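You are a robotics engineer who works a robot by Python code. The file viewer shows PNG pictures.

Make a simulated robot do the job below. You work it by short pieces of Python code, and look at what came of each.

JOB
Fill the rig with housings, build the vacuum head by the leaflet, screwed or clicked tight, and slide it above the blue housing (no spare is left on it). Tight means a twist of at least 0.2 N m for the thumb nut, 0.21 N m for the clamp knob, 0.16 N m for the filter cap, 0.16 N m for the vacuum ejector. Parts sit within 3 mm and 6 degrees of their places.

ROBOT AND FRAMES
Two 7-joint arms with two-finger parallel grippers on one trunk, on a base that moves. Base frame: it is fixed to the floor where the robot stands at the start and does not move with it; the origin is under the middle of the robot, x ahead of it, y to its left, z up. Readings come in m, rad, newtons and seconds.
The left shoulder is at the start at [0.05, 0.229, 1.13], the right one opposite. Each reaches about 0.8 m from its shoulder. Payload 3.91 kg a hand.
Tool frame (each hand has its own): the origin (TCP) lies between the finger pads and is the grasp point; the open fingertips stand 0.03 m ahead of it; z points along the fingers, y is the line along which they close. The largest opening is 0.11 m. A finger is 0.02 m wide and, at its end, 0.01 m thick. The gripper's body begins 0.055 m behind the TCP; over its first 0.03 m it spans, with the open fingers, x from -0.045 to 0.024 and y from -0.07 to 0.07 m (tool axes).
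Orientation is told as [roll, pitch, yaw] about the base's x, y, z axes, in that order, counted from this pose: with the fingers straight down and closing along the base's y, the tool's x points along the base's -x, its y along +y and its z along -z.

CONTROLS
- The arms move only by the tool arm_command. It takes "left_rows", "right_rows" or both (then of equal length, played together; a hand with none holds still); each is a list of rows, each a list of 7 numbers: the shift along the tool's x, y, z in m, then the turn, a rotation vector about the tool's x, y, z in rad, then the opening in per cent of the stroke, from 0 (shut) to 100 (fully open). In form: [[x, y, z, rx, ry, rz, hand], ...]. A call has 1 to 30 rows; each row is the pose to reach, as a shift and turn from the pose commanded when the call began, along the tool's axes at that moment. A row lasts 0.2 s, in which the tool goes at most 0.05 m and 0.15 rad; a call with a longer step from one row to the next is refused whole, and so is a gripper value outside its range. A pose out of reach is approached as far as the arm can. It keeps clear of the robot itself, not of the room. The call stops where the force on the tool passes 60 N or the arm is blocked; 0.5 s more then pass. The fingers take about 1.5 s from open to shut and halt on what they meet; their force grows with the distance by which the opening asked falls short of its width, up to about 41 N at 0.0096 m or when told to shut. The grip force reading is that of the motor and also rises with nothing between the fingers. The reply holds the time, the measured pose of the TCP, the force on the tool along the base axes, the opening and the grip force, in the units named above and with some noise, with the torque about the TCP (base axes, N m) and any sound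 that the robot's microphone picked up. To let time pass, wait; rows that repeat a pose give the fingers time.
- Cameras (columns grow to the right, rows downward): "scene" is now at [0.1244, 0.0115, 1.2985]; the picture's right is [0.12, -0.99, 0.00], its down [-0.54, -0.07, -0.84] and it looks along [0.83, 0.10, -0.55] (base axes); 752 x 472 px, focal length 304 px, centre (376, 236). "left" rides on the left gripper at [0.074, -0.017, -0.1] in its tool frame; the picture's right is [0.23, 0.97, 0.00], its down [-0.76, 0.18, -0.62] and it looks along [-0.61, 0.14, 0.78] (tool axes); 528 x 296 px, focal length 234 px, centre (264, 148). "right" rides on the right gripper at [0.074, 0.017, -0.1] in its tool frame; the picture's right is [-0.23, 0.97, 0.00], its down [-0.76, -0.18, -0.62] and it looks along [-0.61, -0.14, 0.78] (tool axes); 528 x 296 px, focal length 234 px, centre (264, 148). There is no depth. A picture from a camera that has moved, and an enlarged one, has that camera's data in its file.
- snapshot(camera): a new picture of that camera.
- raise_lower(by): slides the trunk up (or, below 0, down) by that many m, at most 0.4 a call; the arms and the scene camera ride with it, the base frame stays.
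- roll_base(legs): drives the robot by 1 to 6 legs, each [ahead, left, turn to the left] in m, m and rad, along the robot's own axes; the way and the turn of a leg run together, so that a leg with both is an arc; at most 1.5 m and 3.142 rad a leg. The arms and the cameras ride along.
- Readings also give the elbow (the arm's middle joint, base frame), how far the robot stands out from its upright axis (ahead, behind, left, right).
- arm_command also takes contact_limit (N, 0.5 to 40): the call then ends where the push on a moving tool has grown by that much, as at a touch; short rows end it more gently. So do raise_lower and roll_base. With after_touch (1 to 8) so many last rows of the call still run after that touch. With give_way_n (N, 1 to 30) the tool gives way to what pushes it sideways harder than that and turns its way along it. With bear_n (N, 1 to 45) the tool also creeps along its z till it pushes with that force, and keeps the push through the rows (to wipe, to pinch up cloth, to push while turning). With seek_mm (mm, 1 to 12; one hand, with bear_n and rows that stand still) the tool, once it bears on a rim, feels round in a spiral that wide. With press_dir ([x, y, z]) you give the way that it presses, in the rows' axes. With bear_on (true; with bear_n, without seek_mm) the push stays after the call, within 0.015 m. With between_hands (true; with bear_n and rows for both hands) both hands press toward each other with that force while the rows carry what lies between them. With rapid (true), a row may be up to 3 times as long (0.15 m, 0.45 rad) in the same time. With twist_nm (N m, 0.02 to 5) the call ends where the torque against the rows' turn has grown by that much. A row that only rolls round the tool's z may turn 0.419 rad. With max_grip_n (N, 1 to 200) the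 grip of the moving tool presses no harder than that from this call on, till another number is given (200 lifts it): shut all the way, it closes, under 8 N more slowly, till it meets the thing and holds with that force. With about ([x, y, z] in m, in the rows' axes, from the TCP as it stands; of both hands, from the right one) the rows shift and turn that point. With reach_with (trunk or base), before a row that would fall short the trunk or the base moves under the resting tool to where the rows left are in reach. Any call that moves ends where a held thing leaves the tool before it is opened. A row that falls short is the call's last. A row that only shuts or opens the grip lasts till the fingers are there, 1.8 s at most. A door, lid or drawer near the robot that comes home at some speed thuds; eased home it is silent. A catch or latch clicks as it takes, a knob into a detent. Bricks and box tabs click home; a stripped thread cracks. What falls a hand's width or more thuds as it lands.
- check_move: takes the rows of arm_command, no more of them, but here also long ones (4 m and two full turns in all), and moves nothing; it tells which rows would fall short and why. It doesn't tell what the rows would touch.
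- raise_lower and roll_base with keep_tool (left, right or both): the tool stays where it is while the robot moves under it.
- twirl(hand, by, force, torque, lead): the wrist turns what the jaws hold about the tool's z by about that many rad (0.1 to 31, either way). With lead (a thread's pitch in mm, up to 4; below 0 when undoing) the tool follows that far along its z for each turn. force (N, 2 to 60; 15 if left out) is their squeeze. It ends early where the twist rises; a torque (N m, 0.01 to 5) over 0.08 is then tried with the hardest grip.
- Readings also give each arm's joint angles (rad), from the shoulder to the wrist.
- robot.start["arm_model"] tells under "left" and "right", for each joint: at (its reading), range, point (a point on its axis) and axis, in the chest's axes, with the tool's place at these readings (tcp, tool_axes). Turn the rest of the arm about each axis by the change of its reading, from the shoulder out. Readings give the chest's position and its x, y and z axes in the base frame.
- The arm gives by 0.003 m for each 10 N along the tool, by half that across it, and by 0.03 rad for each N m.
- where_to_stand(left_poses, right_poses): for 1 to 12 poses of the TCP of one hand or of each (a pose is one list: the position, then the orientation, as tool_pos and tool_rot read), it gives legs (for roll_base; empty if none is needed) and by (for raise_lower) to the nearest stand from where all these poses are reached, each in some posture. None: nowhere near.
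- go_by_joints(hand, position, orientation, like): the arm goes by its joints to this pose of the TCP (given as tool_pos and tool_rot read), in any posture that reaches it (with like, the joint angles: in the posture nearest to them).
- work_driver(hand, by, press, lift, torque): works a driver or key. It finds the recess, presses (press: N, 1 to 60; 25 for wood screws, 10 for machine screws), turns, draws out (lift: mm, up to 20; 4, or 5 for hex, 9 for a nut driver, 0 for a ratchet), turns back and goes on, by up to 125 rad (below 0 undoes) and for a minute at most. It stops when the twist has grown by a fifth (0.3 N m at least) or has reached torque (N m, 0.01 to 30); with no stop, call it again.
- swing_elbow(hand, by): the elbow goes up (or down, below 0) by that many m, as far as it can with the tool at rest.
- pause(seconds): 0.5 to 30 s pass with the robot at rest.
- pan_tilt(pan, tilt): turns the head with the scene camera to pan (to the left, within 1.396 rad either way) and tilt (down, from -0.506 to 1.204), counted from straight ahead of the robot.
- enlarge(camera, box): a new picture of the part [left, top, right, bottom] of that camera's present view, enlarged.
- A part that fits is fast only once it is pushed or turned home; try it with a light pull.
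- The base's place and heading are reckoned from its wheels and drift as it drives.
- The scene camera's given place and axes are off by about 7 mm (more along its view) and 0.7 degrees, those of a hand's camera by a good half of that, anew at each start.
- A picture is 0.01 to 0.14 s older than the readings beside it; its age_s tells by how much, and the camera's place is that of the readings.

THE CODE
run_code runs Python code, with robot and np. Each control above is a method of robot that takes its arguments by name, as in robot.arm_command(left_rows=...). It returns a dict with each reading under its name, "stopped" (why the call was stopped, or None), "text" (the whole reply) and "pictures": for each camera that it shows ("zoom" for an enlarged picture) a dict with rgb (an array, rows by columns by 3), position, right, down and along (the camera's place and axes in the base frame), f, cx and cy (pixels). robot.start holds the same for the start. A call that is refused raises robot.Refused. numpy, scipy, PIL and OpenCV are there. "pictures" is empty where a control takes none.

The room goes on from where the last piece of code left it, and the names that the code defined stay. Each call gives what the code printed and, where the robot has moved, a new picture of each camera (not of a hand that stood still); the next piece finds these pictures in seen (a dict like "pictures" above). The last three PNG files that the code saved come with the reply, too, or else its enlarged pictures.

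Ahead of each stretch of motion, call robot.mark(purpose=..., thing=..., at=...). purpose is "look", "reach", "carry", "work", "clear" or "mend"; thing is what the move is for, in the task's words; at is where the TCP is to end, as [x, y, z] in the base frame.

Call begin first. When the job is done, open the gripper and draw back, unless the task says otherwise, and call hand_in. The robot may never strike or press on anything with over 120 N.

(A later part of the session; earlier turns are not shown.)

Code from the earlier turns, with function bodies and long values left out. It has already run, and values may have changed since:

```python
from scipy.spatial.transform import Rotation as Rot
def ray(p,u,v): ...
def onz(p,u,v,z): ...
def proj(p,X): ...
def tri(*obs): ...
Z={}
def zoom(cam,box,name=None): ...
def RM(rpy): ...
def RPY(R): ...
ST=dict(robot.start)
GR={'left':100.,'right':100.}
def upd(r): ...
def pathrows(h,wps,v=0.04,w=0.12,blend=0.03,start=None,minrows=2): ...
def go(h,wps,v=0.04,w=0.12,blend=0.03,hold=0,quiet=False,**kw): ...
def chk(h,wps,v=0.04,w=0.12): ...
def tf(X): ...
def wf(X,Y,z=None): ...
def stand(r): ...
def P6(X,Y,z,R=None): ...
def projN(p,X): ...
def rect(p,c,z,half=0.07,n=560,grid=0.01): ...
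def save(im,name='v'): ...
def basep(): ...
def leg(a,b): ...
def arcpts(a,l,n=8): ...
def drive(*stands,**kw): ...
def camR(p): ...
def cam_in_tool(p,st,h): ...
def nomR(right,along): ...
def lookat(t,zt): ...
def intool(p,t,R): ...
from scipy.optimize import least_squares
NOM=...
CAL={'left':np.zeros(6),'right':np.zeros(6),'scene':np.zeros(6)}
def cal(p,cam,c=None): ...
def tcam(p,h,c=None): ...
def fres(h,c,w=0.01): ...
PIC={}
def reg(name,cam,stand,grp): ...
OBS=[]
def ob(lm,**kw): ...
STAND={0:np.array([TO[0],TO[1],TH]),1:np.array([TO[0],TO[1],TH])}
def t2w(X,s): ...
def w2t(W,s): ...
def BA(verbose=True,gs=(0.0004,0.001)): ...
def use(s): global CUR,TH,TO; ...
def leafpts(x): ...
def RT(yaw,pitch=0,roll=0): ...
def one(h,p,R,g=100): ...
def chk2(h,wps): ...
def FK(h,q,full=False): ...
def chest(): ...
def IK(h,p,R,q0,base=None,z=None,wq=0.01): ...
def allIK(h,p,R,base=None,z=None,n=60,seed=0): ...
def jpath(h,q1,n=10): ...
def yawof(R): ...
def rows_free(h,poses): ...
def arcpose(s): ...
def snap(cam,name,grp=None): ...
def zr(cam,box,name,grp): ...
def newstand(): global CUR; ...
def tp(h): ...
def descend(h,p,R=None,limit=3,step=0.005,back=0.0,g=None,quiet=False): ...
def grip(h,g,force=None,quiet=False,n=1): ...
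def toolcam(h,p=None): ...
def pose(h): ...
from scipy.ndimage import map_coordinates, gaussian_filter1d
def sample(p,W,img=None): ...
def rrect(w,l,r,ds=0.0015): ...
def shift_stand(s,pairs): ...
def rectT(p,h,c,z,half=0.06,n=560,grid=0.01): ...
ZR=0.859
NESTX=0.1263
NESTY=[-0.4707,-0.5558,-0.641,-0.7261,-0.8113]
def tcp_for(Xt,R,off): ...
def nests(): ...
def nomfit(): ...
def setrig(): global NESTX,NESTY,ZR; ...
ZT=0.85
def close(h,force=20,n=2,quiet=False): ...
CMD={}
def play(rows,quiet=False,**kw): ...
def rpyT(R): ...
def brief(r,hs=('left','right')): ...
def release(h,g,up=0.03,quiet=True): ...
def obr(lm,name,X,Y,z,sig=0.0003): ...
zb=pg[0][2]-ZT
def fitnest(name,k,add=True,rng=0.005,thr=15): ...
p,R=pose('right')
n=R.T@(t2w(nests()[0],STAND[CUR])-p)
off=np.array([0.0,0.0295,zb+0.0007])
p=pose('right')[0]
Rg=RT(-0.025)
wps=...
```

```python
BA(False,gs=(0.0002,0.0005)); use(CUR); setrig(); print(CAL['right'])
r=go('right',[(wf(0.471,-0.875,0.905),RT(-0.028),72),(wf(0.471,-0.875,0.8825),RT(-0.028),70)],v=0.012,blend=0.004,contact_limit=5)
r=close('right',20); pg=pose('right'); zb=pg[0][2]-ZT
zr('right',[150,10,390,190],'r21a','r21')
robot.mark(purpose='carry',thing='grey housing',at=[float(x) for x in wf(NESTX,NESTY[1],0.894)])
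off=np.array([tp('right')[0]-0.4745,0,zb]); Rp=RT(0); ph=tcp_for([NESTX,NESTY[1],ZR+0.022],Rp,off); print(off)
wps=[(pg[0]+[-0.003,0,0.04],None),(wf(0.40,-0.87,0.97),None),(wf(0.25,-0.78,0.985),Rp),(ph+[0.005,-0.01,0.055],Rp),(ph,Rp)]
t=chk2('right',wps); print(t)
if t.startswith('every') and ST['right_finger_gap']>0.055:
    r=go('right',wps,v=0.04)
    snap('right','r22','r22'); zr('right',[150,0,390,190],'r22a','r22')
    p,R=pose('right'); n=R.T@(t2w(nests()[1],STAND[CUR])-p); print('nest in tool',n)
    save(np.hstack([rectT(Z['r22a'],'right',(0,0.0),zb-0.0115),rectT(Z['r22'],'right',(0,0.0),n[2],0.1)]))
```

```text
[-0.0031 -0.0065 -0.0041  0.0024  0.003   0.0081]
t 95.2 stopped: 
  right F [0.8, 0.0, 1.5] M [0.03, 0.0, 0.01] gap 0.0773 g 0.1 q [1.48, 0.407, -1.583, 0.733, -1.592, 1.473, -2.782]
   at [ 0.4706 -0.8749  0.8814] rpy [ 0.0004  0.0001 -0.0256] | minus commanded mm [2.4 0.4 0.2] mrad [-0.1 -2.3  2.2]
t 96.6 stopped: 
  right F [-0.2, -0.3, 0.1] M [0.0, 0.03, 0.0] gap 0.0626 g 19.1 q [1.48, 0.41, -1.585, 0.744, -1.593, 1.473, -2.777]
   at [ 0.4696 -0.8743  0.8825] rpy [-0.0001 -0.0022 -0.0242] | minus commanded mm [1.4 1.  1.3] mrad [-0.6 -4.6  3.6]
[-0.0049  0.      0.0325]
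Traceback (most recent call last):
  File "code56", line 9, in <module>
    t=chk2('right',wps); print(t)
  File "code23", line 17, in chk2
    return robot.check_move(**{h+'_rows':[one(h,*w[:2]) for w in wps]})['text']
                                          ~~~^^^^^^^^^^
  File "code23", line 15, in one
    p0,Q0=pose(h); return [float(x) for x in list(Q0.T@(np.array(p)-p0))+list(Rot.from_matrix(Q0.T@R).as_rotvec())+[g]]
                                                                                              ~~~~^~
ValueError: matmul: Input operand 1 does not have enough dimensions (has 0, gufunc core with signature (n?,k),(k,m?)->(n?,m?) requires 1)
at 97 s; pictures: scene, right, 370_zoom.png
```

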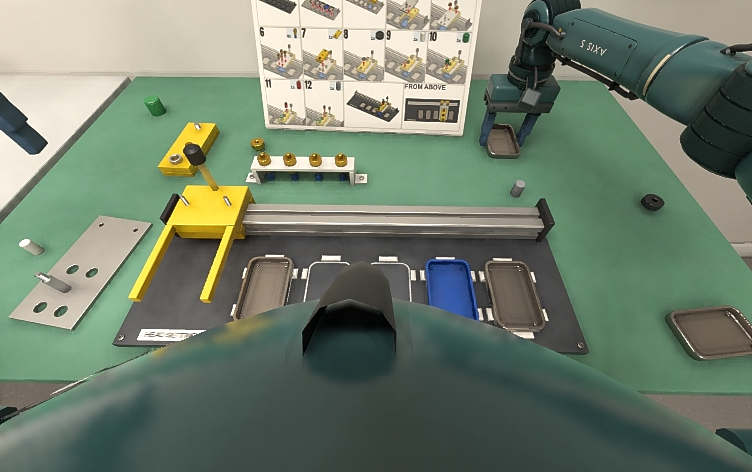

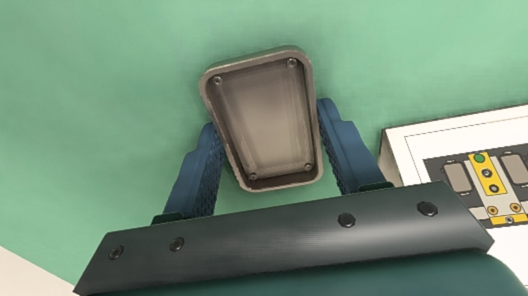

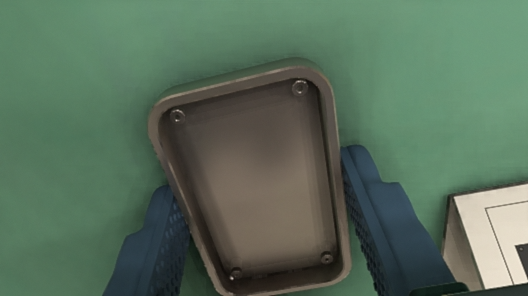

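```python
def chk2(h,wps):
    p,R=pose(h); rows=[]
    ps=[]
    for w in wps:
        p=w[0] if w[0] is not None else p; R=w[1] if w[1] is not None else R; ps.append((p,R,GR[h]))
    return robot.check_move(**{h+'_rows':rows_free(h,ps)})['text']
t=chk2('right',wps); print(t)
if t.startswith('every') and ST['right_finger_gap']>0.055:
    r=go('right',wps,v=0.04)
    snap('right','r22','r22'); zr('right',[150,10,390,200],'r22a','r22')
    p,R=pose('right'); n=R.T@(t2w(nests()[1],STAND[CUR])-p); print('nest in tool',n)
    save(np.hstack([rectT(Z['r22a'],'right',(0,0.0),zb-0.0115),rectT(Z['r22'],'right',(0,0.0),n[2],0.1)]))
```

```text
every row is in reach
t 100.4 stopped: 
  right F [-1.2, 0.8, -1.0] M [-0.04, -0.02, 0.01] gap 0.0626 g 18.9 q [1.595, 0.049, -1.658, 1.946, -1.578, 1.48, -1.239]
   at [ 0.122  -0.5549  0.9143] rpy [ 0.0006  0.0046 -0.0006] | minus commanded mm [ 1.3  1.  -0.6] mrad [-0.  0.  3.]
nest in tool [-0.004  -0.0013  0.0544]
at 100 s; pictures: scene, right, v_037.png
```

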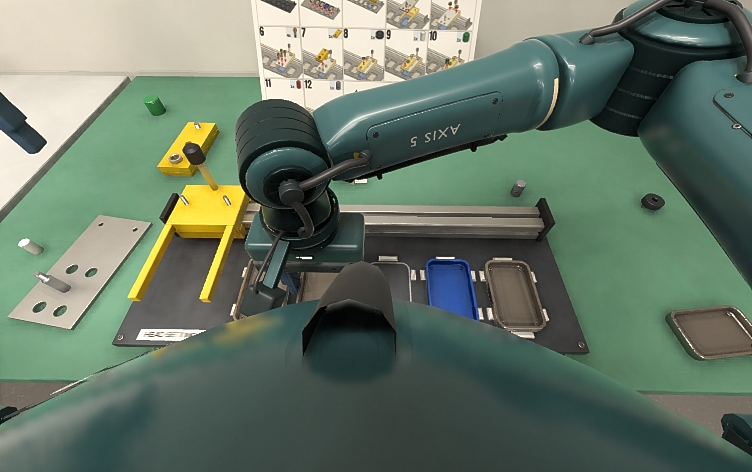

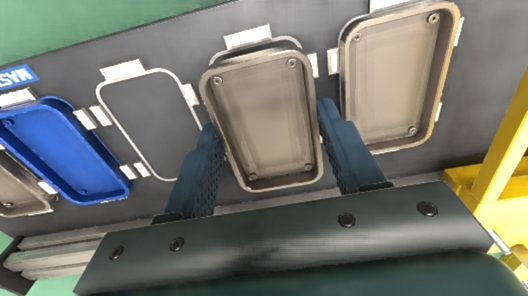

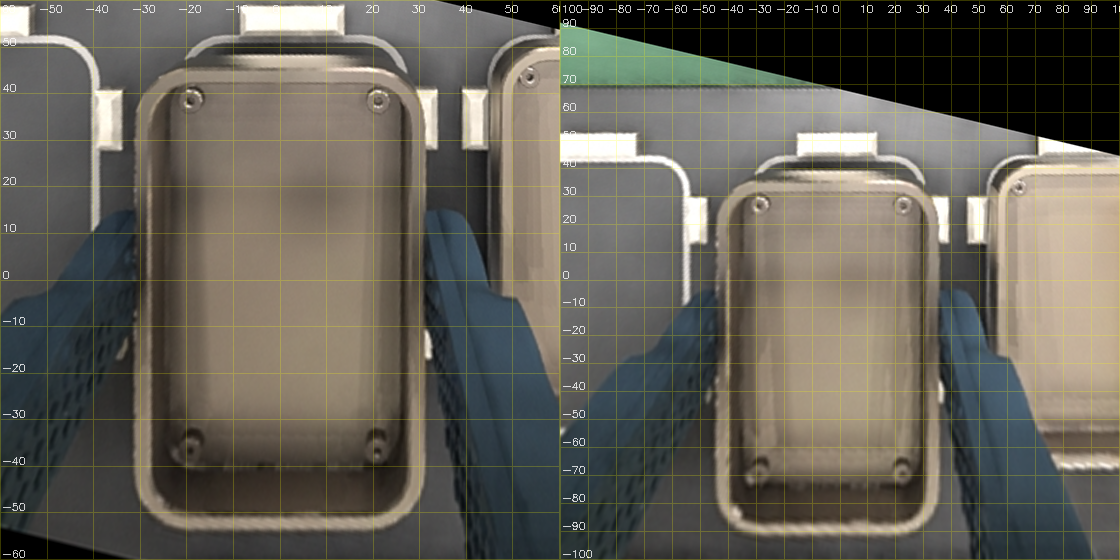

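```python
fitnest('r22',2)
off=np.array([-0.0037,0,zb])
r=descend('right',tcp_for([NESTX,NESTY[1],ZR-0.004],RT(0),off),RT(0),limit=3,step=0.003)
dz=tp('right')[2]-(ZR+zb); print('dz',dz); a=zr('right',[150,10,390,200],'r23a','r23')
if dz<0.0025:
    robot.mark(purpose='clear',thing='grey housing',at=[float(x) for x in wf(0.122,-0.556,0.95)])
    r=play({'right':[[0,0,0,0,0,0,64.]]},True)
    p=pose('right')[0]; Rg=RT(-1.456)
    wps=[(p+[0,0,0.055],None,64),(wf(0.14,-0.66,0.975),RT(-0.2),70),(wf(0.15,-0.9,0.975),RT(-1.0),75),(wf(0.085,-1.06,0.96),Rg,75),(wf(0.081,-1.066,0.92),Rg,75)]
    t=chk2('right',wps+[(wf(0.081,-1.066,0.882),Rg)]); print(t)
    if t.startswith('every'):
        robot.mark(purpose='reach',thing='grey housing',at=[float(x) for x in wf(0.081,-1.066,0.883)])
        r=go('right',wps,v=0.04)
        snap('right','r24','r24'); zr('right',[150,0,410,170],'r24a','r24')
        save(a['rgb']); save(rect(cal(Z['r24a'],'right'),(0.081,-1.066),ZT+0.0115))
```

```text
r22 nest 3 ends [11, 18, 23, 62] centre [ 0.1272 -0.6401] lin [ 0.0077 -0.0011  0.0015  0.0039] rms 0.13
t 102.8 stopped: stopped in row 9 (right hand): the force on the tool changed by as much as was asked; the commanded pose now l
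  right F [-0.5, 0.1, 0.6] M [-0.04, -0.04, 0.03] gap 0.0626 g 18.7 q [1.56, 0.049, -1.703, 1.941, -1.627, 1.45, -1.239]
   at [ 0.1207 -0.5562  0.8928] rpy [ 0.0004  0.0026 -0.0014] | minus commanded mm [0. 0. 0.] mrad [0. 0. 0.]
dz 0.0004434858413695508
every row is in reach
t 107.5 stopped: 
  right F [-0.3, -0.6, 0.9] M [-0.01, -0.04, -0.02] gap 0.0835 g 0.0 q [1.635, 1.965, -1.67, 2.297, -1.616, 1.553, -1.349]
   at [ 0.0826 -1.0651  0.9203] rpy [ 0.0015 -0.0054 -1.4552] | minus commanded mm [ 3.6 -1.7 -0.3] mrad [ 1.1 -6.3  1.6]
at 107 s; pictures: scene, right, v_038.png, v_039.png
```

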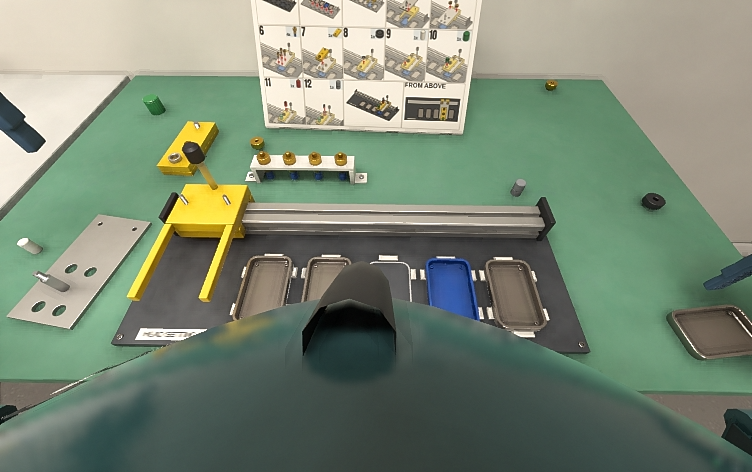

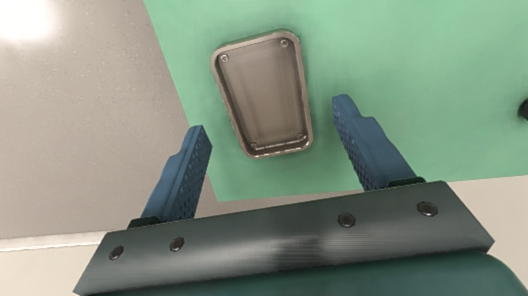

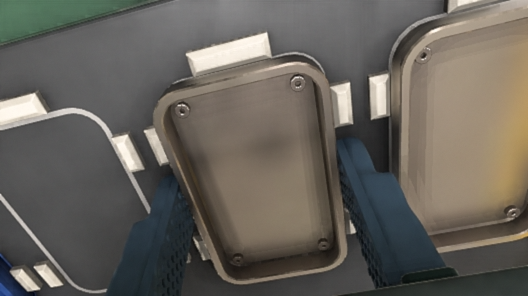

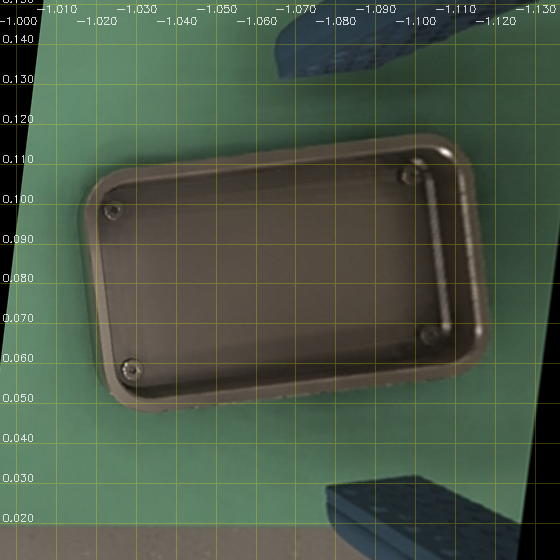

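```python
r=go('right',[(wf(0.083,-1.068,0.905),RT(-1.453),72),(wf(0.083,-1.068,0.8828),RT(-1.453),70)],v=0.012,blend=0.004,contact_limit=5)
r=close('right',20); pg=pose('right'); zb=pg[0][2]-ZT
robot.mark(purpose='carry',thing='grey housing',at=[float(x) for x in wf(NESTX,NESTY[2],0.894)])
off=pg[1].T@(wf(0.083,-1.068,ZT)-pg[0]); off[1]=0; Rp=RT(0); ph=tcp_for([NESTX,NESTY[2],ZR+0.025],Rp,off); print(off)
wps=[(pg[0]+[0.0,0,0.05],None),(wf(0.15,-0.93,0.975),RT(-0.9)),(wf(0.145,-0.72,0.975),RT(-0.15)),(ph+[0.003,-0.003,0.04],Rp),(ph,Rp)]
t=chk2('right',wps+[(ph-[0,0,0.025],Rp)]); print(t)
if t.startswith('every') and ST['right_finger_gap']>0.055:
    r=go('right',wps,v=0.04)
    snap('right','r25','r25'); zr('right',[150,0,390,200],'r25a','r25')
    p,R=pose('right'); n=R.T@(t2w(nests()[2],STAND[CUR])-p); print('nest in tool',n)
    save(np.hstack([rectT(Z['r25a'],'right',(0,0.0),zb-0.0115),rectT(Z['r25a'],'right',(0,0.0),n[2],0.06)]))
```

```text
t 109.7 stopped: 
  right F [0.2, -0.4, 0.2] M [-0.01, 0.0, 0.0] gap 0.0776 g 0.0 q [1.569, 1.943, -1.766, 2.269, -1.696, 1.428, -1.347]
   at [ 0.0822 -1.0668  0.8825] rpy [ 0.0023  0.0061 -1.4542] | minus commanded mm [ 3.1 -0.4 -0.6] mrad [ 3.4 -0.2  0.3]
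t 110.8 stopped: 
  right F [-0.5, -0.9, -0.6] M [0.02, -0.07, 0.03] gap 0.0624 g 16.6 q [1.569, 1.943, -1.766, 2.269, -1.696, 1.426, -1.347]
   at [ 0.0822 -1.0669  0.8825] rpy [ 0.0027  0.0058 -1.4542] | minus commanded mm [ 3.1 -0.5 -0.7] mrad [ 3.8 -0.4  0.3]
[-0.0013  0.      0.0324]
every row is in reach
t 114.8 stopped: 
  right F [0.4, 0.6, -0.9] M [-0.02, 0.02, 0.03] gap 0.0623 g 17.3 q [1.611, 0.335, -1.669, 2.189, -1.59, 1.485, -1.279]
   at [ 0.1239 -0.6419  0.9155] rpy [-0.0056 -0.0022 -0.0037] | minus commanded mm [ 2.3 -1.4 -0.9] mrad [-1.8 -2.6 -3.4]
nest in tool [-0.0018  0.001   0.0556]
at 115 s; pictures: scene, right, v_040.png
```

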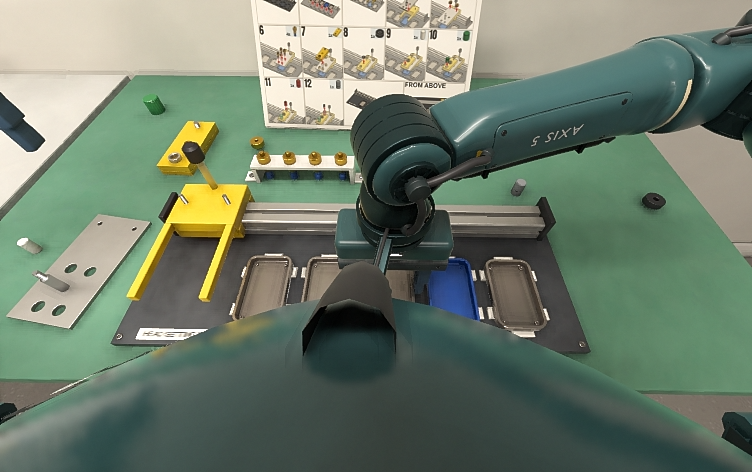

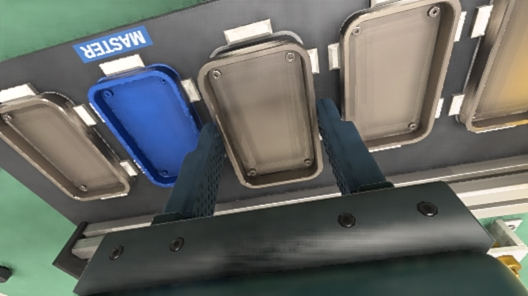

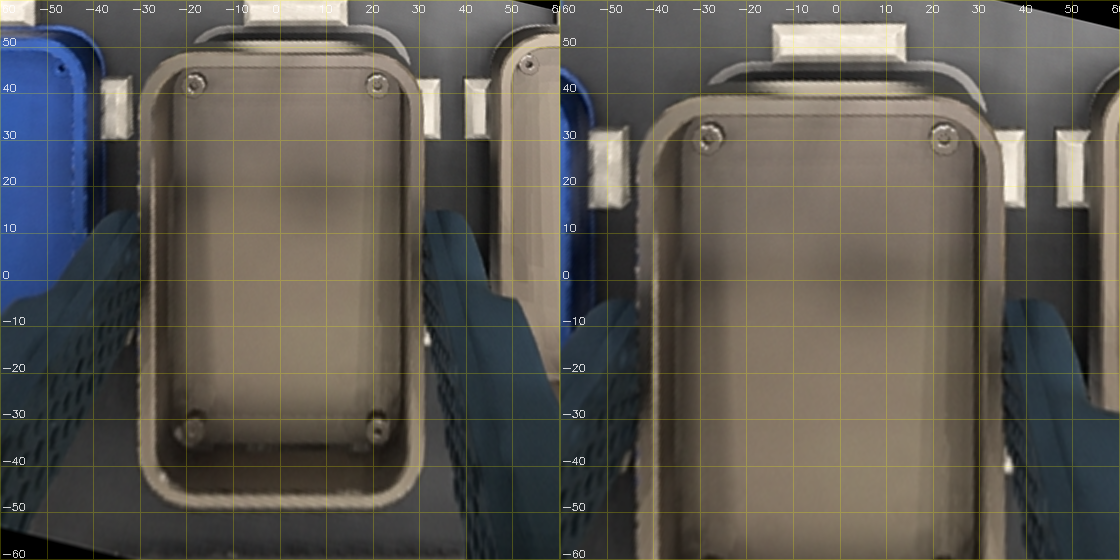

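```python
off=np.array([0.0002,0.0003,zb])
r=descend('right',tcp_for([NESTX,NESTY[2],ZR-0.004],RT(0),off),RT(0),limit=3,step=0.003)
dz=tp('right')[2]-(ZR+zb); print('dz',dz); a=zr('right',[150,10,390,200],'r26a','r26')
```

```text
t 117.2 stopped: stopped in row 10 (right hand): the force on the tool changed by as much as was asked; the commanded pose now 
  right F [-0.2, -0.2, 0.4] M [-0.05, 0.01, 0.05] gap 0.0623 g 16.7 q [1.571, 0.339, -1.71, 2.182, -1.653, 1.454, -1.293]
   at [ 0.1239 -0.6417  0.895 ] rpy [ 0.0031 -0.0001  0.0048] | minus commanded mm [0. 0. 0.] mrad [0. 0. 0.]
dz 0.0026106036876039074
at 117 s; pictures: scene, right, 401_zoom.png
```

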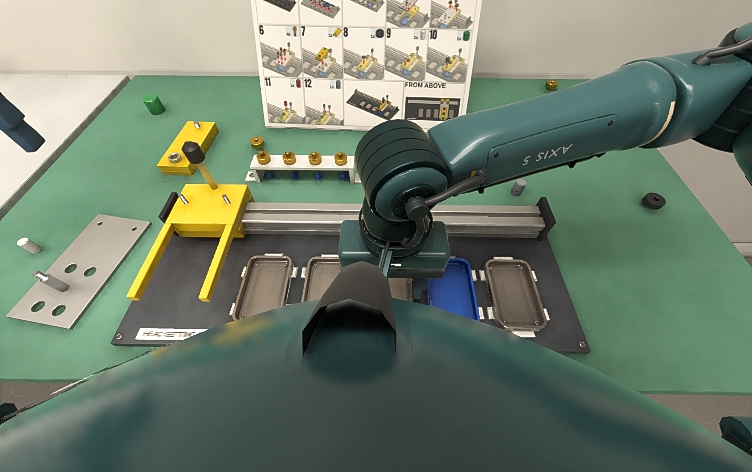

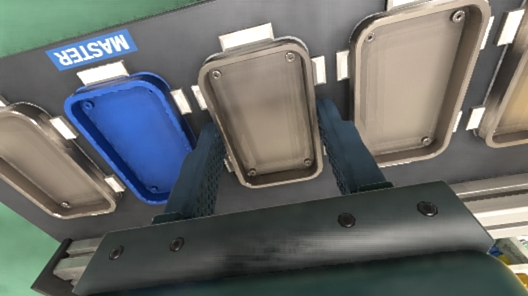

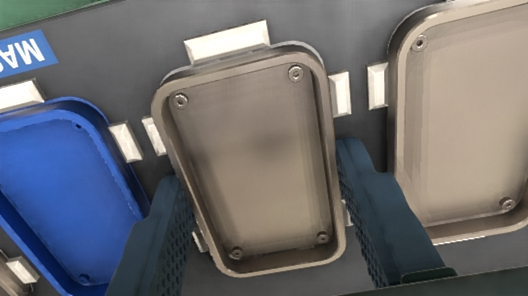

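```python
p=tp('right')
r=descend('right',wf(p[0]+0.002,p[1]+0.0005,p[2]-0.005),RT(0),limit=4,step=0.001)
dz=tp('right')[2]-(ZR+zb); print('dz',dz); a=zr('right',[150,10,390,200],'r27a','r27')
```

```text
t 118.4 stopped: stopped in row 4 (right hand): the force on the tool changed by as much as was asked; the commanded pose now l
  right F [-3.0, -1.2, 1.0] M [-0.03, 0.05, -0.05] gap 0.0623 g 16.4 q [1.571, 0.335, -1.71, 2.176, -1.648, 1.457, -1.295]
   at [ 0.1257 -0.6413  0.8961] rpy [-0.0019  0.0014  0.004 ] | minus commanded mm [0. 0. 0.] mrad [0. 0. 0.]
dz 0.003786304434352572
at 118 s; pictures: scene, 405_zoom.png
```

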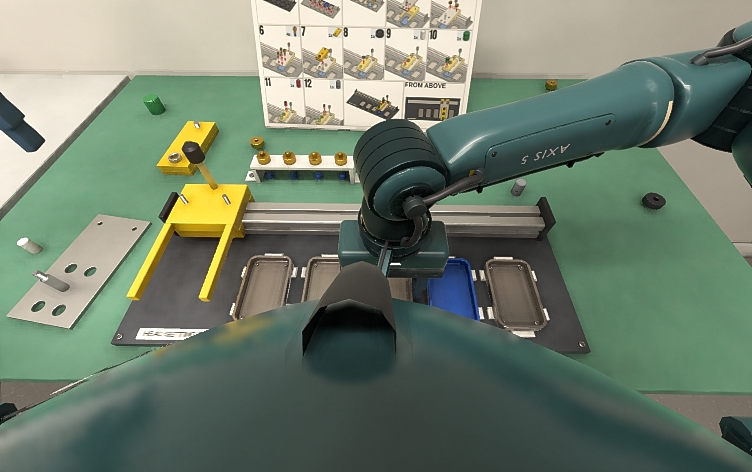

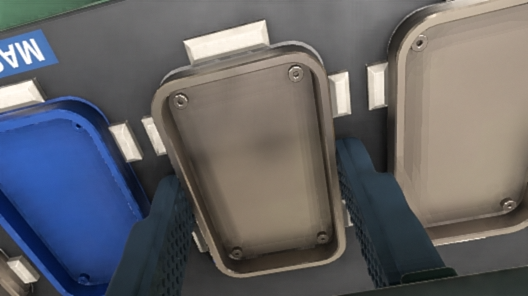

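```python
a=zr('right',[190,5,480,200],'r27b','r27')
save(np.hstack([rectT(Z['r27b'],'right',(0,0.045),zb-0.0115,0.08),rectT(Z['r27b'],'right',(0,0.045),zb,0.08)]))
zr('scene',[300,245,460,330],'s14a','s14'); save(Z['s14a']['rgb'])
```

```text
at 118 s; pictures: v_041.png, v_042.png
```

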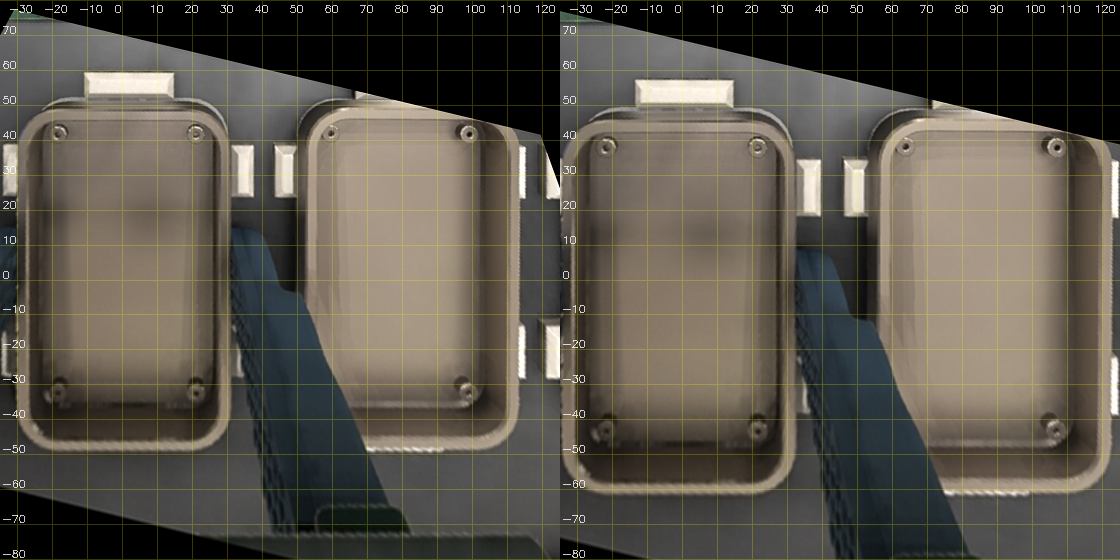

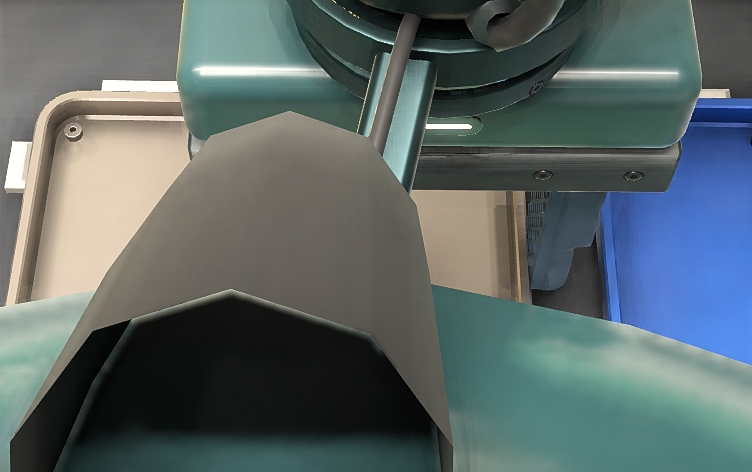

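```python
robot.mark(purpose='clear',thing='grey housing',at=[float(x) for x in wf(0.16,-1.02,1.04)])
r=play({'right':[[0,0,0,0,0,0,64.]]},True)
p=pose('right')[0]
r=go('right',[(p+[0,0,0.045],None,64)],v=0.025,quiet=True)
snap('right','r28','r28')
robot.mark(purpose='reach',thing='carriage handle',at=[float(x) for x in wf(0.2696,-0.3763,0.99)])
wr=[(wf(0.15,-0.72,1.0),RT(-0.2),60),(wf(0.17,-1.03,1.03),RT(-0.8),45)]
wl=[(wf(0.26,-0.36,1.065),RT(np.pi),45),(wf(0.2696,-0.3763,1.04),RT(np.pi),45)]
print(chk2('left',wl+[(wf(0.2696,-0.3763,0.99),None),(wf(0.2696,-0.55,0.99),None),(wf(0.2696,-0.7261,0.99),None)]))
r=play({'right':pathrows('right',wr),'left':pathrows('left',wl,v=0.025)})
snap('left','l29','l29'); a=zr('left',[150,0,390,190],'l29a','l29')
save(np.hstack([Z['r28']['rgb'],a['rgb']]))
save(np.hstack([rectT(a,'left',(0,0),tp('left')[2]-0.9922,0.04),rectT(Z['l29'],'left',(-0.03,0),tp('left')[2]-0.9125,0.08)]))
```

```text
every row is in reach
t 123.0 stopped: 
  right F [-0.9, -0.2, 0.1] M [0.04, 0.01, 0.0] gap 0.0504 g 0.0 q [1.738, 1.562, -1.408, 2.073, -1.407, 1.854, -1.806]
  left F [-0.5, -0.1, 0.1] M [0.0, -0.02, 0.02] gap 0.05 g 0.1 q [1.703, 0.935, -1.4, 1.855, -1.41, 1.819, 0.942]
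   at [ 0.1717 -1.0298  1.0294] rpy [ 0.0007 -0.004  -0.7955] | minus commanded mm [ 1.2  0.5 -1.9] mrad [ 0.4 -2.6 -4. ]
   at [ 0.2688 -0.3753  1.0402] rpy [ 0.003   0.0025 -3.1399] | minus commanded mm [-0.8  1.   0.2] mrad [3.  2.5 1.7]
at 123 s; pictures: scene, right, left, v_043.png, v_044.png
```

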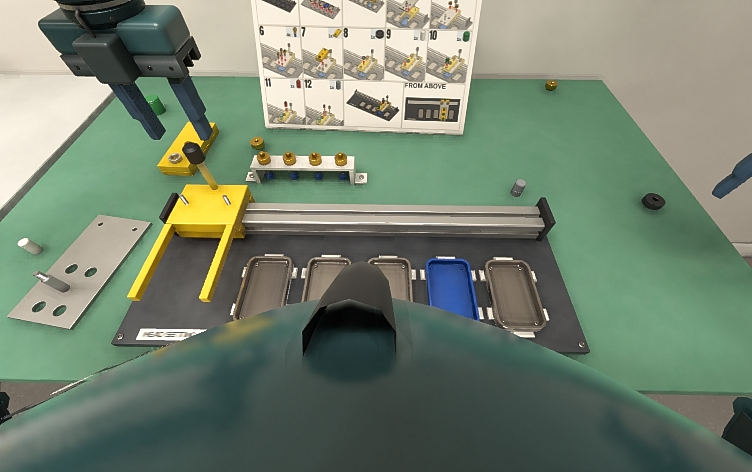

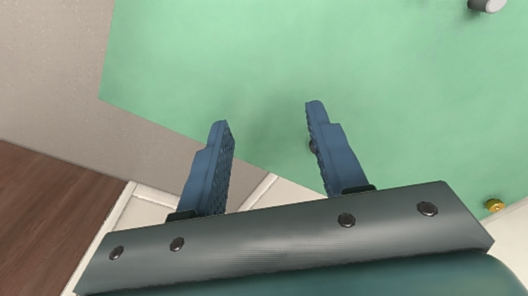

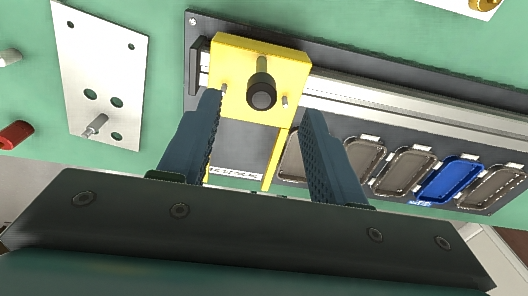

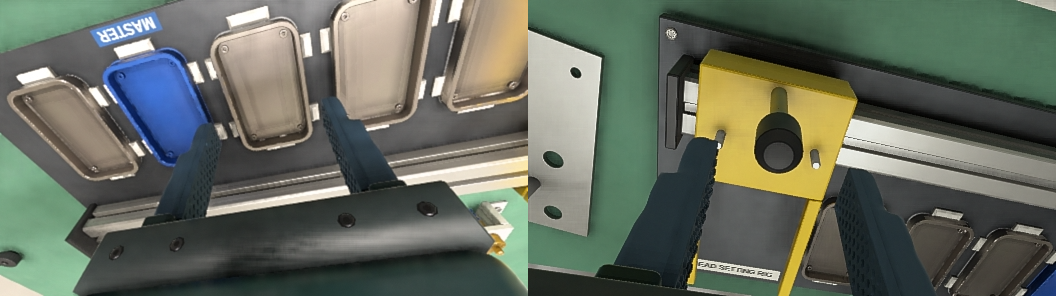

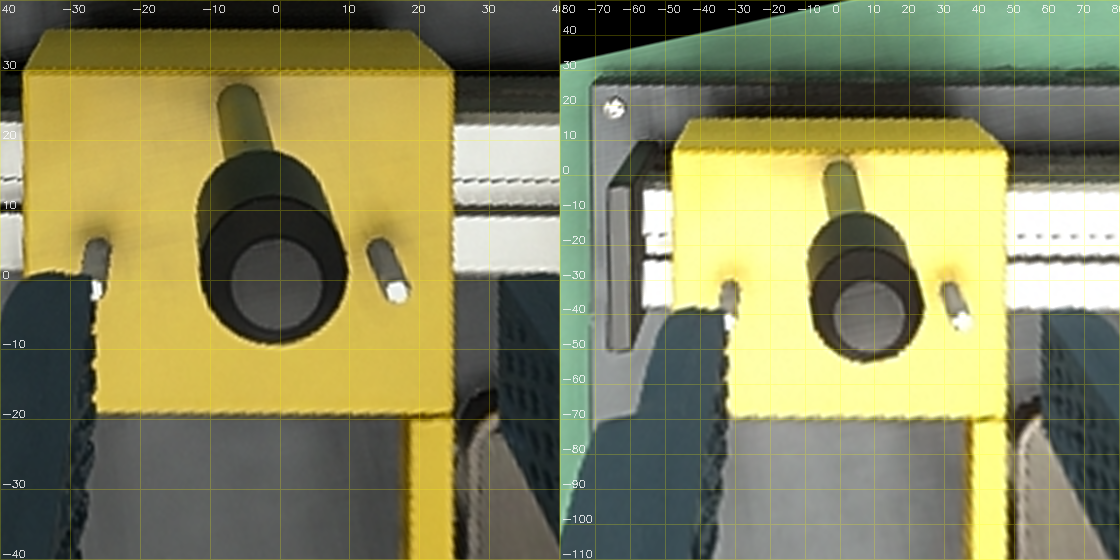

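```python
p=tp('left')
r=go('left',[(wf(p[0]-0.0005,p[1]+0.0003,0.99),RT(np.pi),32)],v=0.02)
r=close('left',25)
robot.mark(purpose='work',thing='carriage of the vacuum head',at=[float(x) for x in wf(0.2696,-0.7261,0.99)])
p=tp('left'); pH=p.copy()
rows=pathrows('left',[(wf(p[0],p[1]-0.02,p[2]),None)],v=0.005); rows+=[rows[-1]]
r=play({'left':rows},contact_limit=18)
```

```text
t 124.1 stopped: 
  left F [-0.2, -1.2, 0.1] M [0.02, -0.01, 0.01] gap 0.0348 g 0.0 q [1.606, 0.967, -1.435, 1.906, -1.494, 1.716, 0.942]
   at [ 0.2694 -0.3773  0.9903] rpy [-0.0035 -0.0008 -3.1397] | minus commanded mm [ 0.2 -1.2  0.5] mrad [-0.5  1.7  3.6]
t 125.3 stopped: 
  left F [-0.7, 2.8, 0.4] M [-0.01, 0.02, -0.03] gap 0.0217 g 24.3 q [1.606, 0.967, -1.436, 1.906, -1.494, 1.716, 0.942]
   at [ 0.2694 -0.3769  0.9903] rpy [-0.0021 -0.0008 -3.1392] | minus commanded mm [ 0.1 -0.8  0.5] mrad [0.9 1.8 4.2]
t 126.7 stopped: 
  left F [-0.6, 1.7, -0.2] M [0.06, 0.0, 0.01] gap 0.0216 g 24.0 q [1.606, 0.915, -1.435, 1.906, -1.494, 1.716, 0.997]
   at [ 0.2688 -0.3967  0.9905] rpy [-0.0025  0.0004 -3.1378] | minus commanded mm [-0.3 -0.5  0.7] mrad [0.5 2.9 5.5]
at 127 s; pictures: scene, left
```

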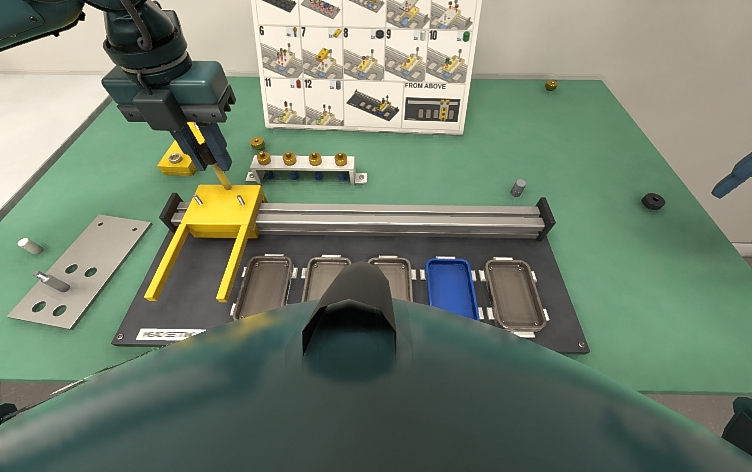

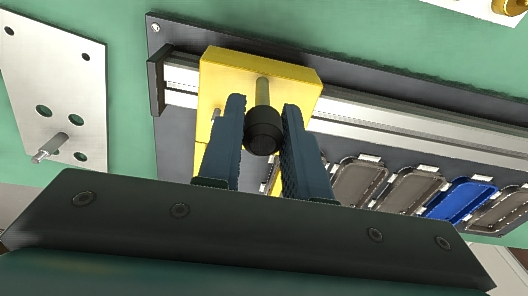

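```python
p=tp('left')
r=go('left',[(wf(0.269,-0.7255,0.9903),None)],v=0.022,hold=2)
snap('left','l30','l30'); a=zr('left',[130,10,400,190],'l30a','l30'); s=zr('scene',[390,170,530,330],'s15a','s15')
save(s['rgb']); save(np.hstack([rect(cal(s,'scene'),(0.17,-0.726),0.9125,0.1),rect(cal(s,'scene'),(0.17,-0.726),ZR,0.1)]))
```

```text
t 130.4 stopped: 
  left F [5.6, 1.8, 0.5] M [0.14, 0.13, 0.09] gap 0.0216 g 24.4 q [1.658, -0.08, -1.492, 1.304, -1.506, 1.662, 1.391]
  >> heard: click, click, click, click
   at [ 0.2678 -0.7257  0.9904] rpy [ 0.001  -0.0011 -3.135 ] | minus commanded mm [ 0.3 -0.7  0.6] mrad [3.9 1.5 8.4]
at 130 s; pictures: scene, left, v_045.png, v_046.png
```

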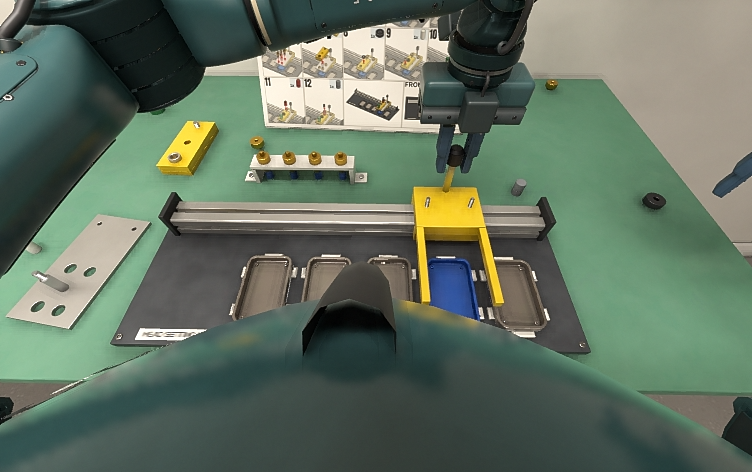

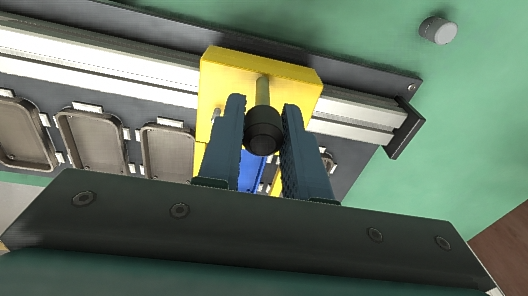

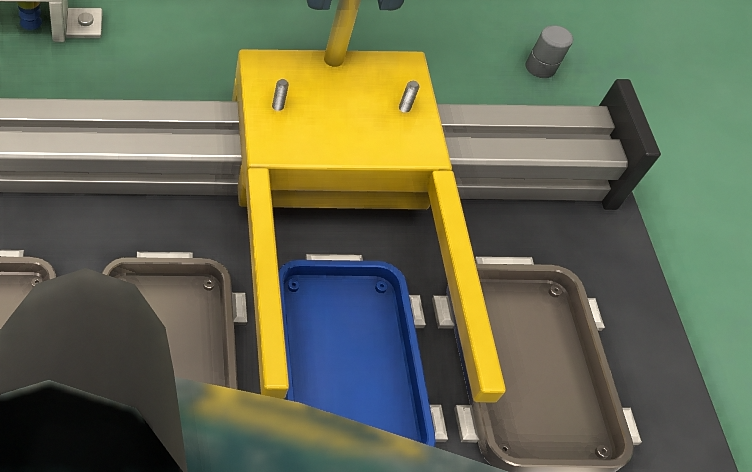

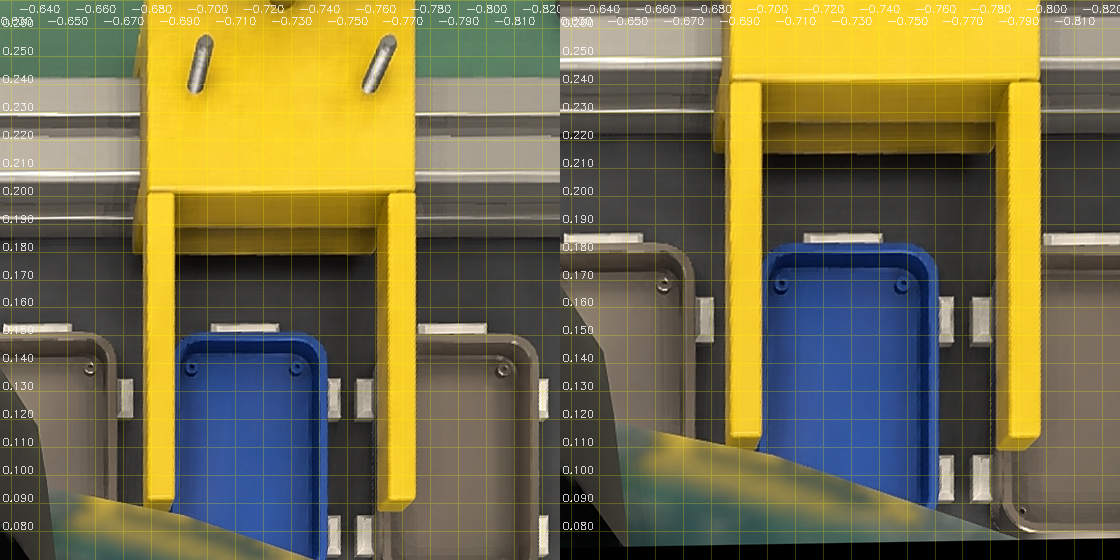

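```python
robot.mark(purpose='clear',thing='carriage handle',at=[float(x) for x in wf(0.268,-0.726,1.05)])
r=play({'left':[[0,0,0,0,0,0,35.]]},True)
p=pose('left')[0]
r=go('left',[(p+[0,0,0.05],None,45)],v=0.025,quiet=True)
snap('left','l31','l31'); a=zr('left',[150,0,390,190],'l31a','l31')
Rg=RT(2.989); robot.mark(purpose='reach',thing='plate',at=[float(x) for x in wf(0.189,-0.1926,0.881)])
wps=[(wf(0.25,-0.6,1.05),None,70),(wf(0.20,-0.25,1.02),Rg,100),(wf(0.189,-0.1926,0.97),Rg,100),(wf(0.189,-0.1926,0.925),Rg,100)]
t=chk2('left',wps+[(wf(0.189,-0.1926,0.88),Rg)]); print(t)
if t.startswith('every'):
    r=go('left',wps,v=0.04)
    snap('left','l32','l32'); b=zr('left',[140,0,400,190],'l32a','l32')
    save(np.hstack([a['rgb'],b['rgb']]))
    save(rectT(b,'left',(-0.015,0),tp('left')[2]-0.8543,0.085,n=680))
    zr('scene',[395,175,525,265],'s16a','s16')
```

```text
every row is in reach
t 137.1 stopped: 
  left F [-0.6, -0.4, 0.9] M [0.01, 0.0, 0.01] gap 0.109 g 0.1 q [1.408, 1.555, -1.422, 1.998, -1.578, 1.557, 0.284]
   at [ 0.19   -0.1918  0.9273] rpy [-0.003  -0.0008  2.9896] | minus commanded mm [-1.1  0.7  0.4] mrad [-6.5 -1.4  1.5]
at 137 s; pictures: scene, left, v_047.png, v_048.png
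```

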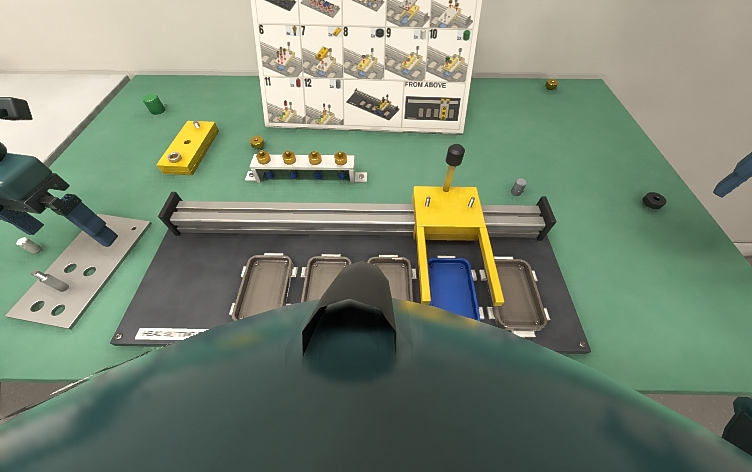

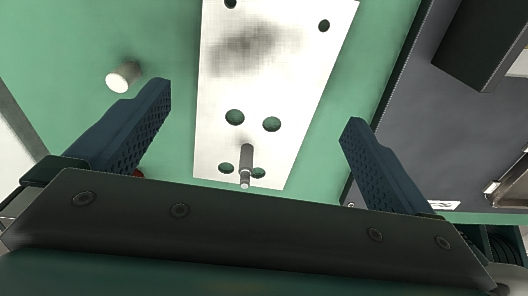

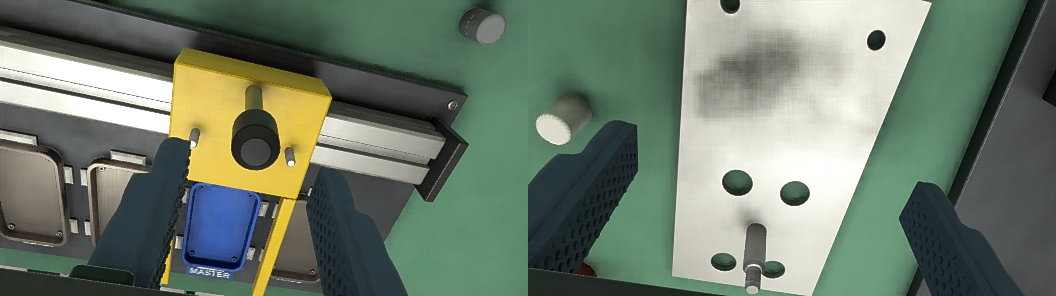

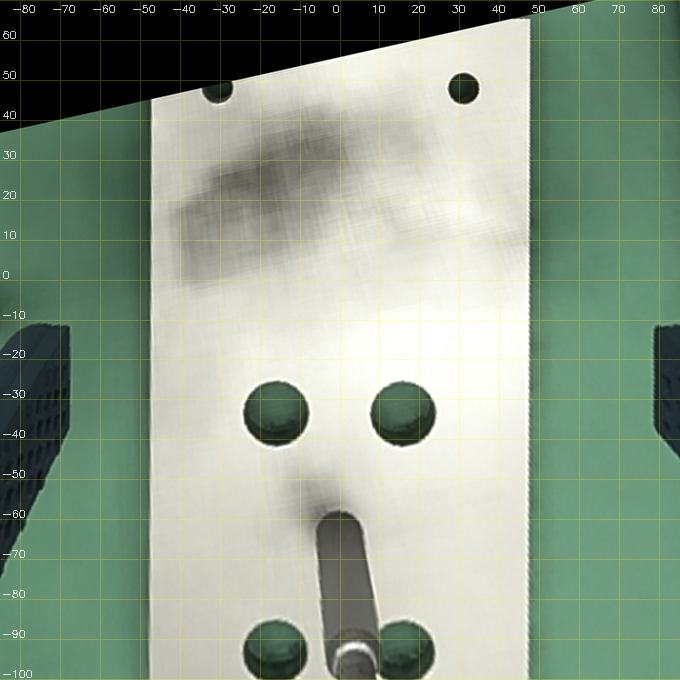

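```python
p,R=pose('left')
r=descend('left',p+R@np.array([0.002,0,0])+[0,0,0.877-p[2]],RT(2.989),limit=3,step=0.004)
r=play({'left':[[0,0,-0.0004,0,0,0,94],[0,0,-0.0004,0,0,0,0],[0,0,-0.0004,0,0,0,0]]},max_grip_n=40)
pg=pose('left'); a=zr('left',[130,0,420,190],'l33a','l33')
robot.mark(purpose='carry',thing='plate',at=[float(x) for x in wf(0.192,-0.7265,0.943)])
r=go('left',[(pg[0]+[0,0,0.04],None)],v=0.015,hold=2)
b=zr('left',[130,0,420,190],'l34a','l34')
save(np.hstack([rectT(a,'left',(-0.015,0),0.0265,0.07),rectT(b,'left',(-0.015,0),0.0265,0.07)]))
```

```text
t 140.3 stopped: stopped in row 13 (left hand): the force on the tool changed by as much as was asked; the commanded pose now l
  left F [0.3, 0.0, 1.0] M [-0.05, 0.01, -0.03] gap 0.109 g 0.0 q [1.312, 1.532, -1.48, 1.983, -1.653, 1.424, 0.297]
   at [ 0.1907 -0.194   0.8794] rpy [ 0.0058 -0.002   2.9913] | minus commanded mm [0. 0. 0.] mrad [0. 0. 0.]
t 141.5 stopped: 
  left F [0.7, -0.9, 0.4] M [0.09, -0.09, -0.05] gap 0.0954 g 40.8 q [1.314, 1.534, -1.478, 1.983, -1.651, 1.426, 0.297]
   at [ 0.1919 -0.1926  0.882 ] rpy [ 0.0067 -0.0007  2.9908] | minus commanded mm [1.2 1.5 2.2] mrad [ 0.9  1.3 -0.5]
t 142.8 stopped: 
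  left F [0.0, 1.0, -3.0] M [-0.04, -0.09, -0.03] gap 0.0954 g 40.1 q [1.368, 1.548, -1.403, 1.998, -1.597, 1.541, 0.293]
   at [ 0.1919 -0.1923  0.9209] rpy [ 0.0067 -0.0035  2.9901] | minus commanded mm [1.2 1.7 1.1] mrad [ 0.9 -1.6 -1.2]
at 143 s; pictures: scene, left, v_049.png
```

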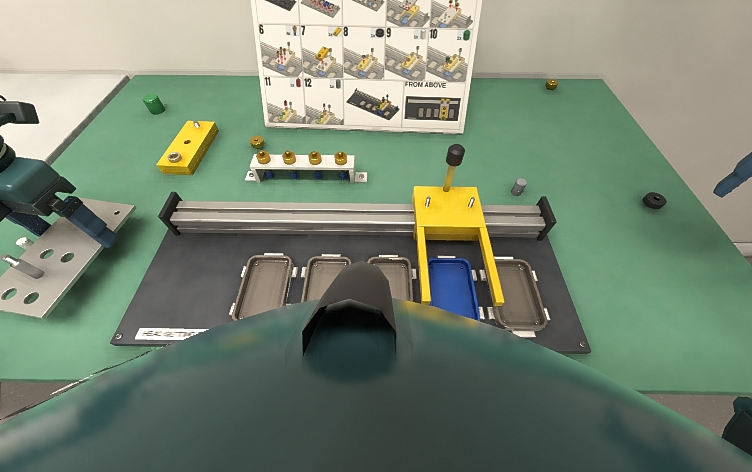

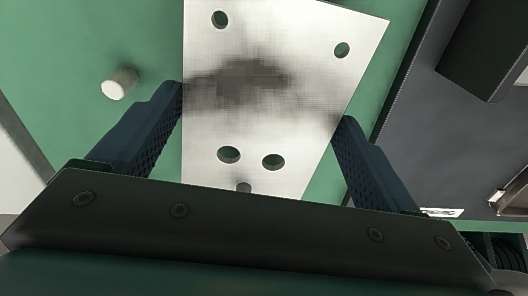

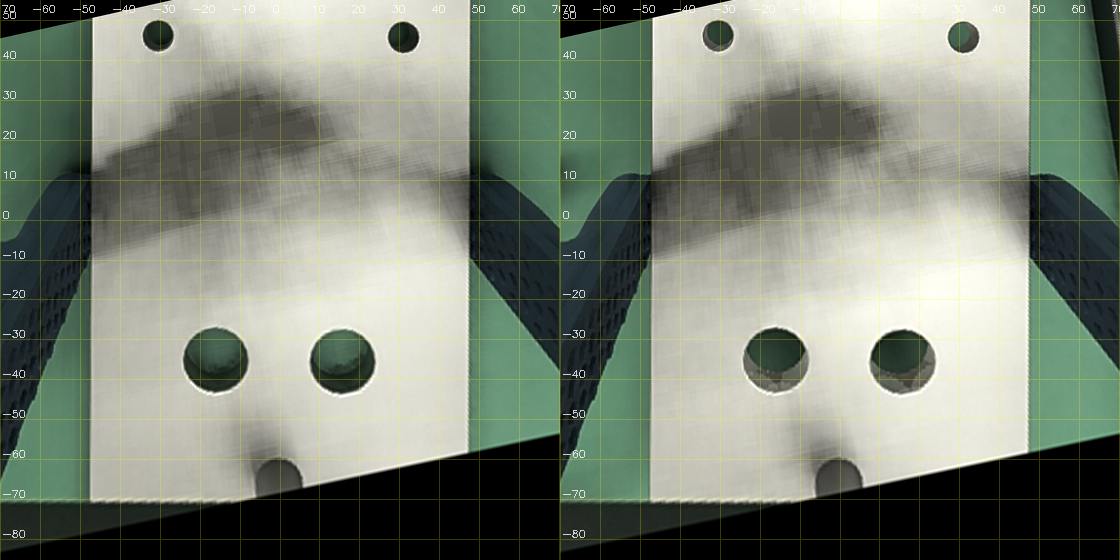

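```python
s=cal(Z['s16a'],'scene'); save(np.hstack([rect(s,(0.24,-0.7265),0.9313,0.05),rectT(Z['l31a'],'left',(-0.02,0),toolcam('left',Z['l31a'])[0][2]-0.9313,0.05)]))
offP=np.array([0.0459,0.0001,0.0305]); Rp=RT(np.pi+0.0)
STUD=np.array([0.2378,-0.7265])
ph=tcp_for([*STUD,0.9393],Rp,offP); print(w2t(ph,STAND[CUR]))
wps=[(wf(0.185,-0.21,0.985),RT(3.0)),(wf(0.175,-0.5,0.985),RT(3.1)),(wf(0.18,-0.70,0.978),Rp),(ph,Rp)]
t=chk2('left',wps+[(ph-[0,0,0.03],Rp)]); print(t)
if t.startswith('every'):
    r=go('left',wps,v=0.03,blend=0.02,hold=1)
    a=zr('left',[195,0,375,100],'l35a','l35'); s=zr('scene',[395,165,525,265],'s17a','s17')
    save(s['rgb']); save(np.hstack([rectT(a,'left',(0.045,0),0.0265,0.045),rectT(a,'left',(0.045,0),tp('left')[2]-0.9313,0.045)]))
```

```text
[ 0.1919 -0.7264  0.9698]
every row is in reach
t 147.4 stopped: 
  left F [-0.2, -0.2, -3.5] M [0.0, -0.08, -0.01] gap 0.0954 g 40.2 q [1.58, -0.056, -1.457, 1.595, -1.553, 1.682, 1.646]
   at [ 0.1916 -0.7274  0.9718] rpy [0.0002 0.006  3.1414] | minus commanded mm [0.2 0.6 2.6] mrad [ 1.1  4.4 -1.4]
at 147 s; pictures: scene, left, v_050.png, v_051.png, v_052.png
```

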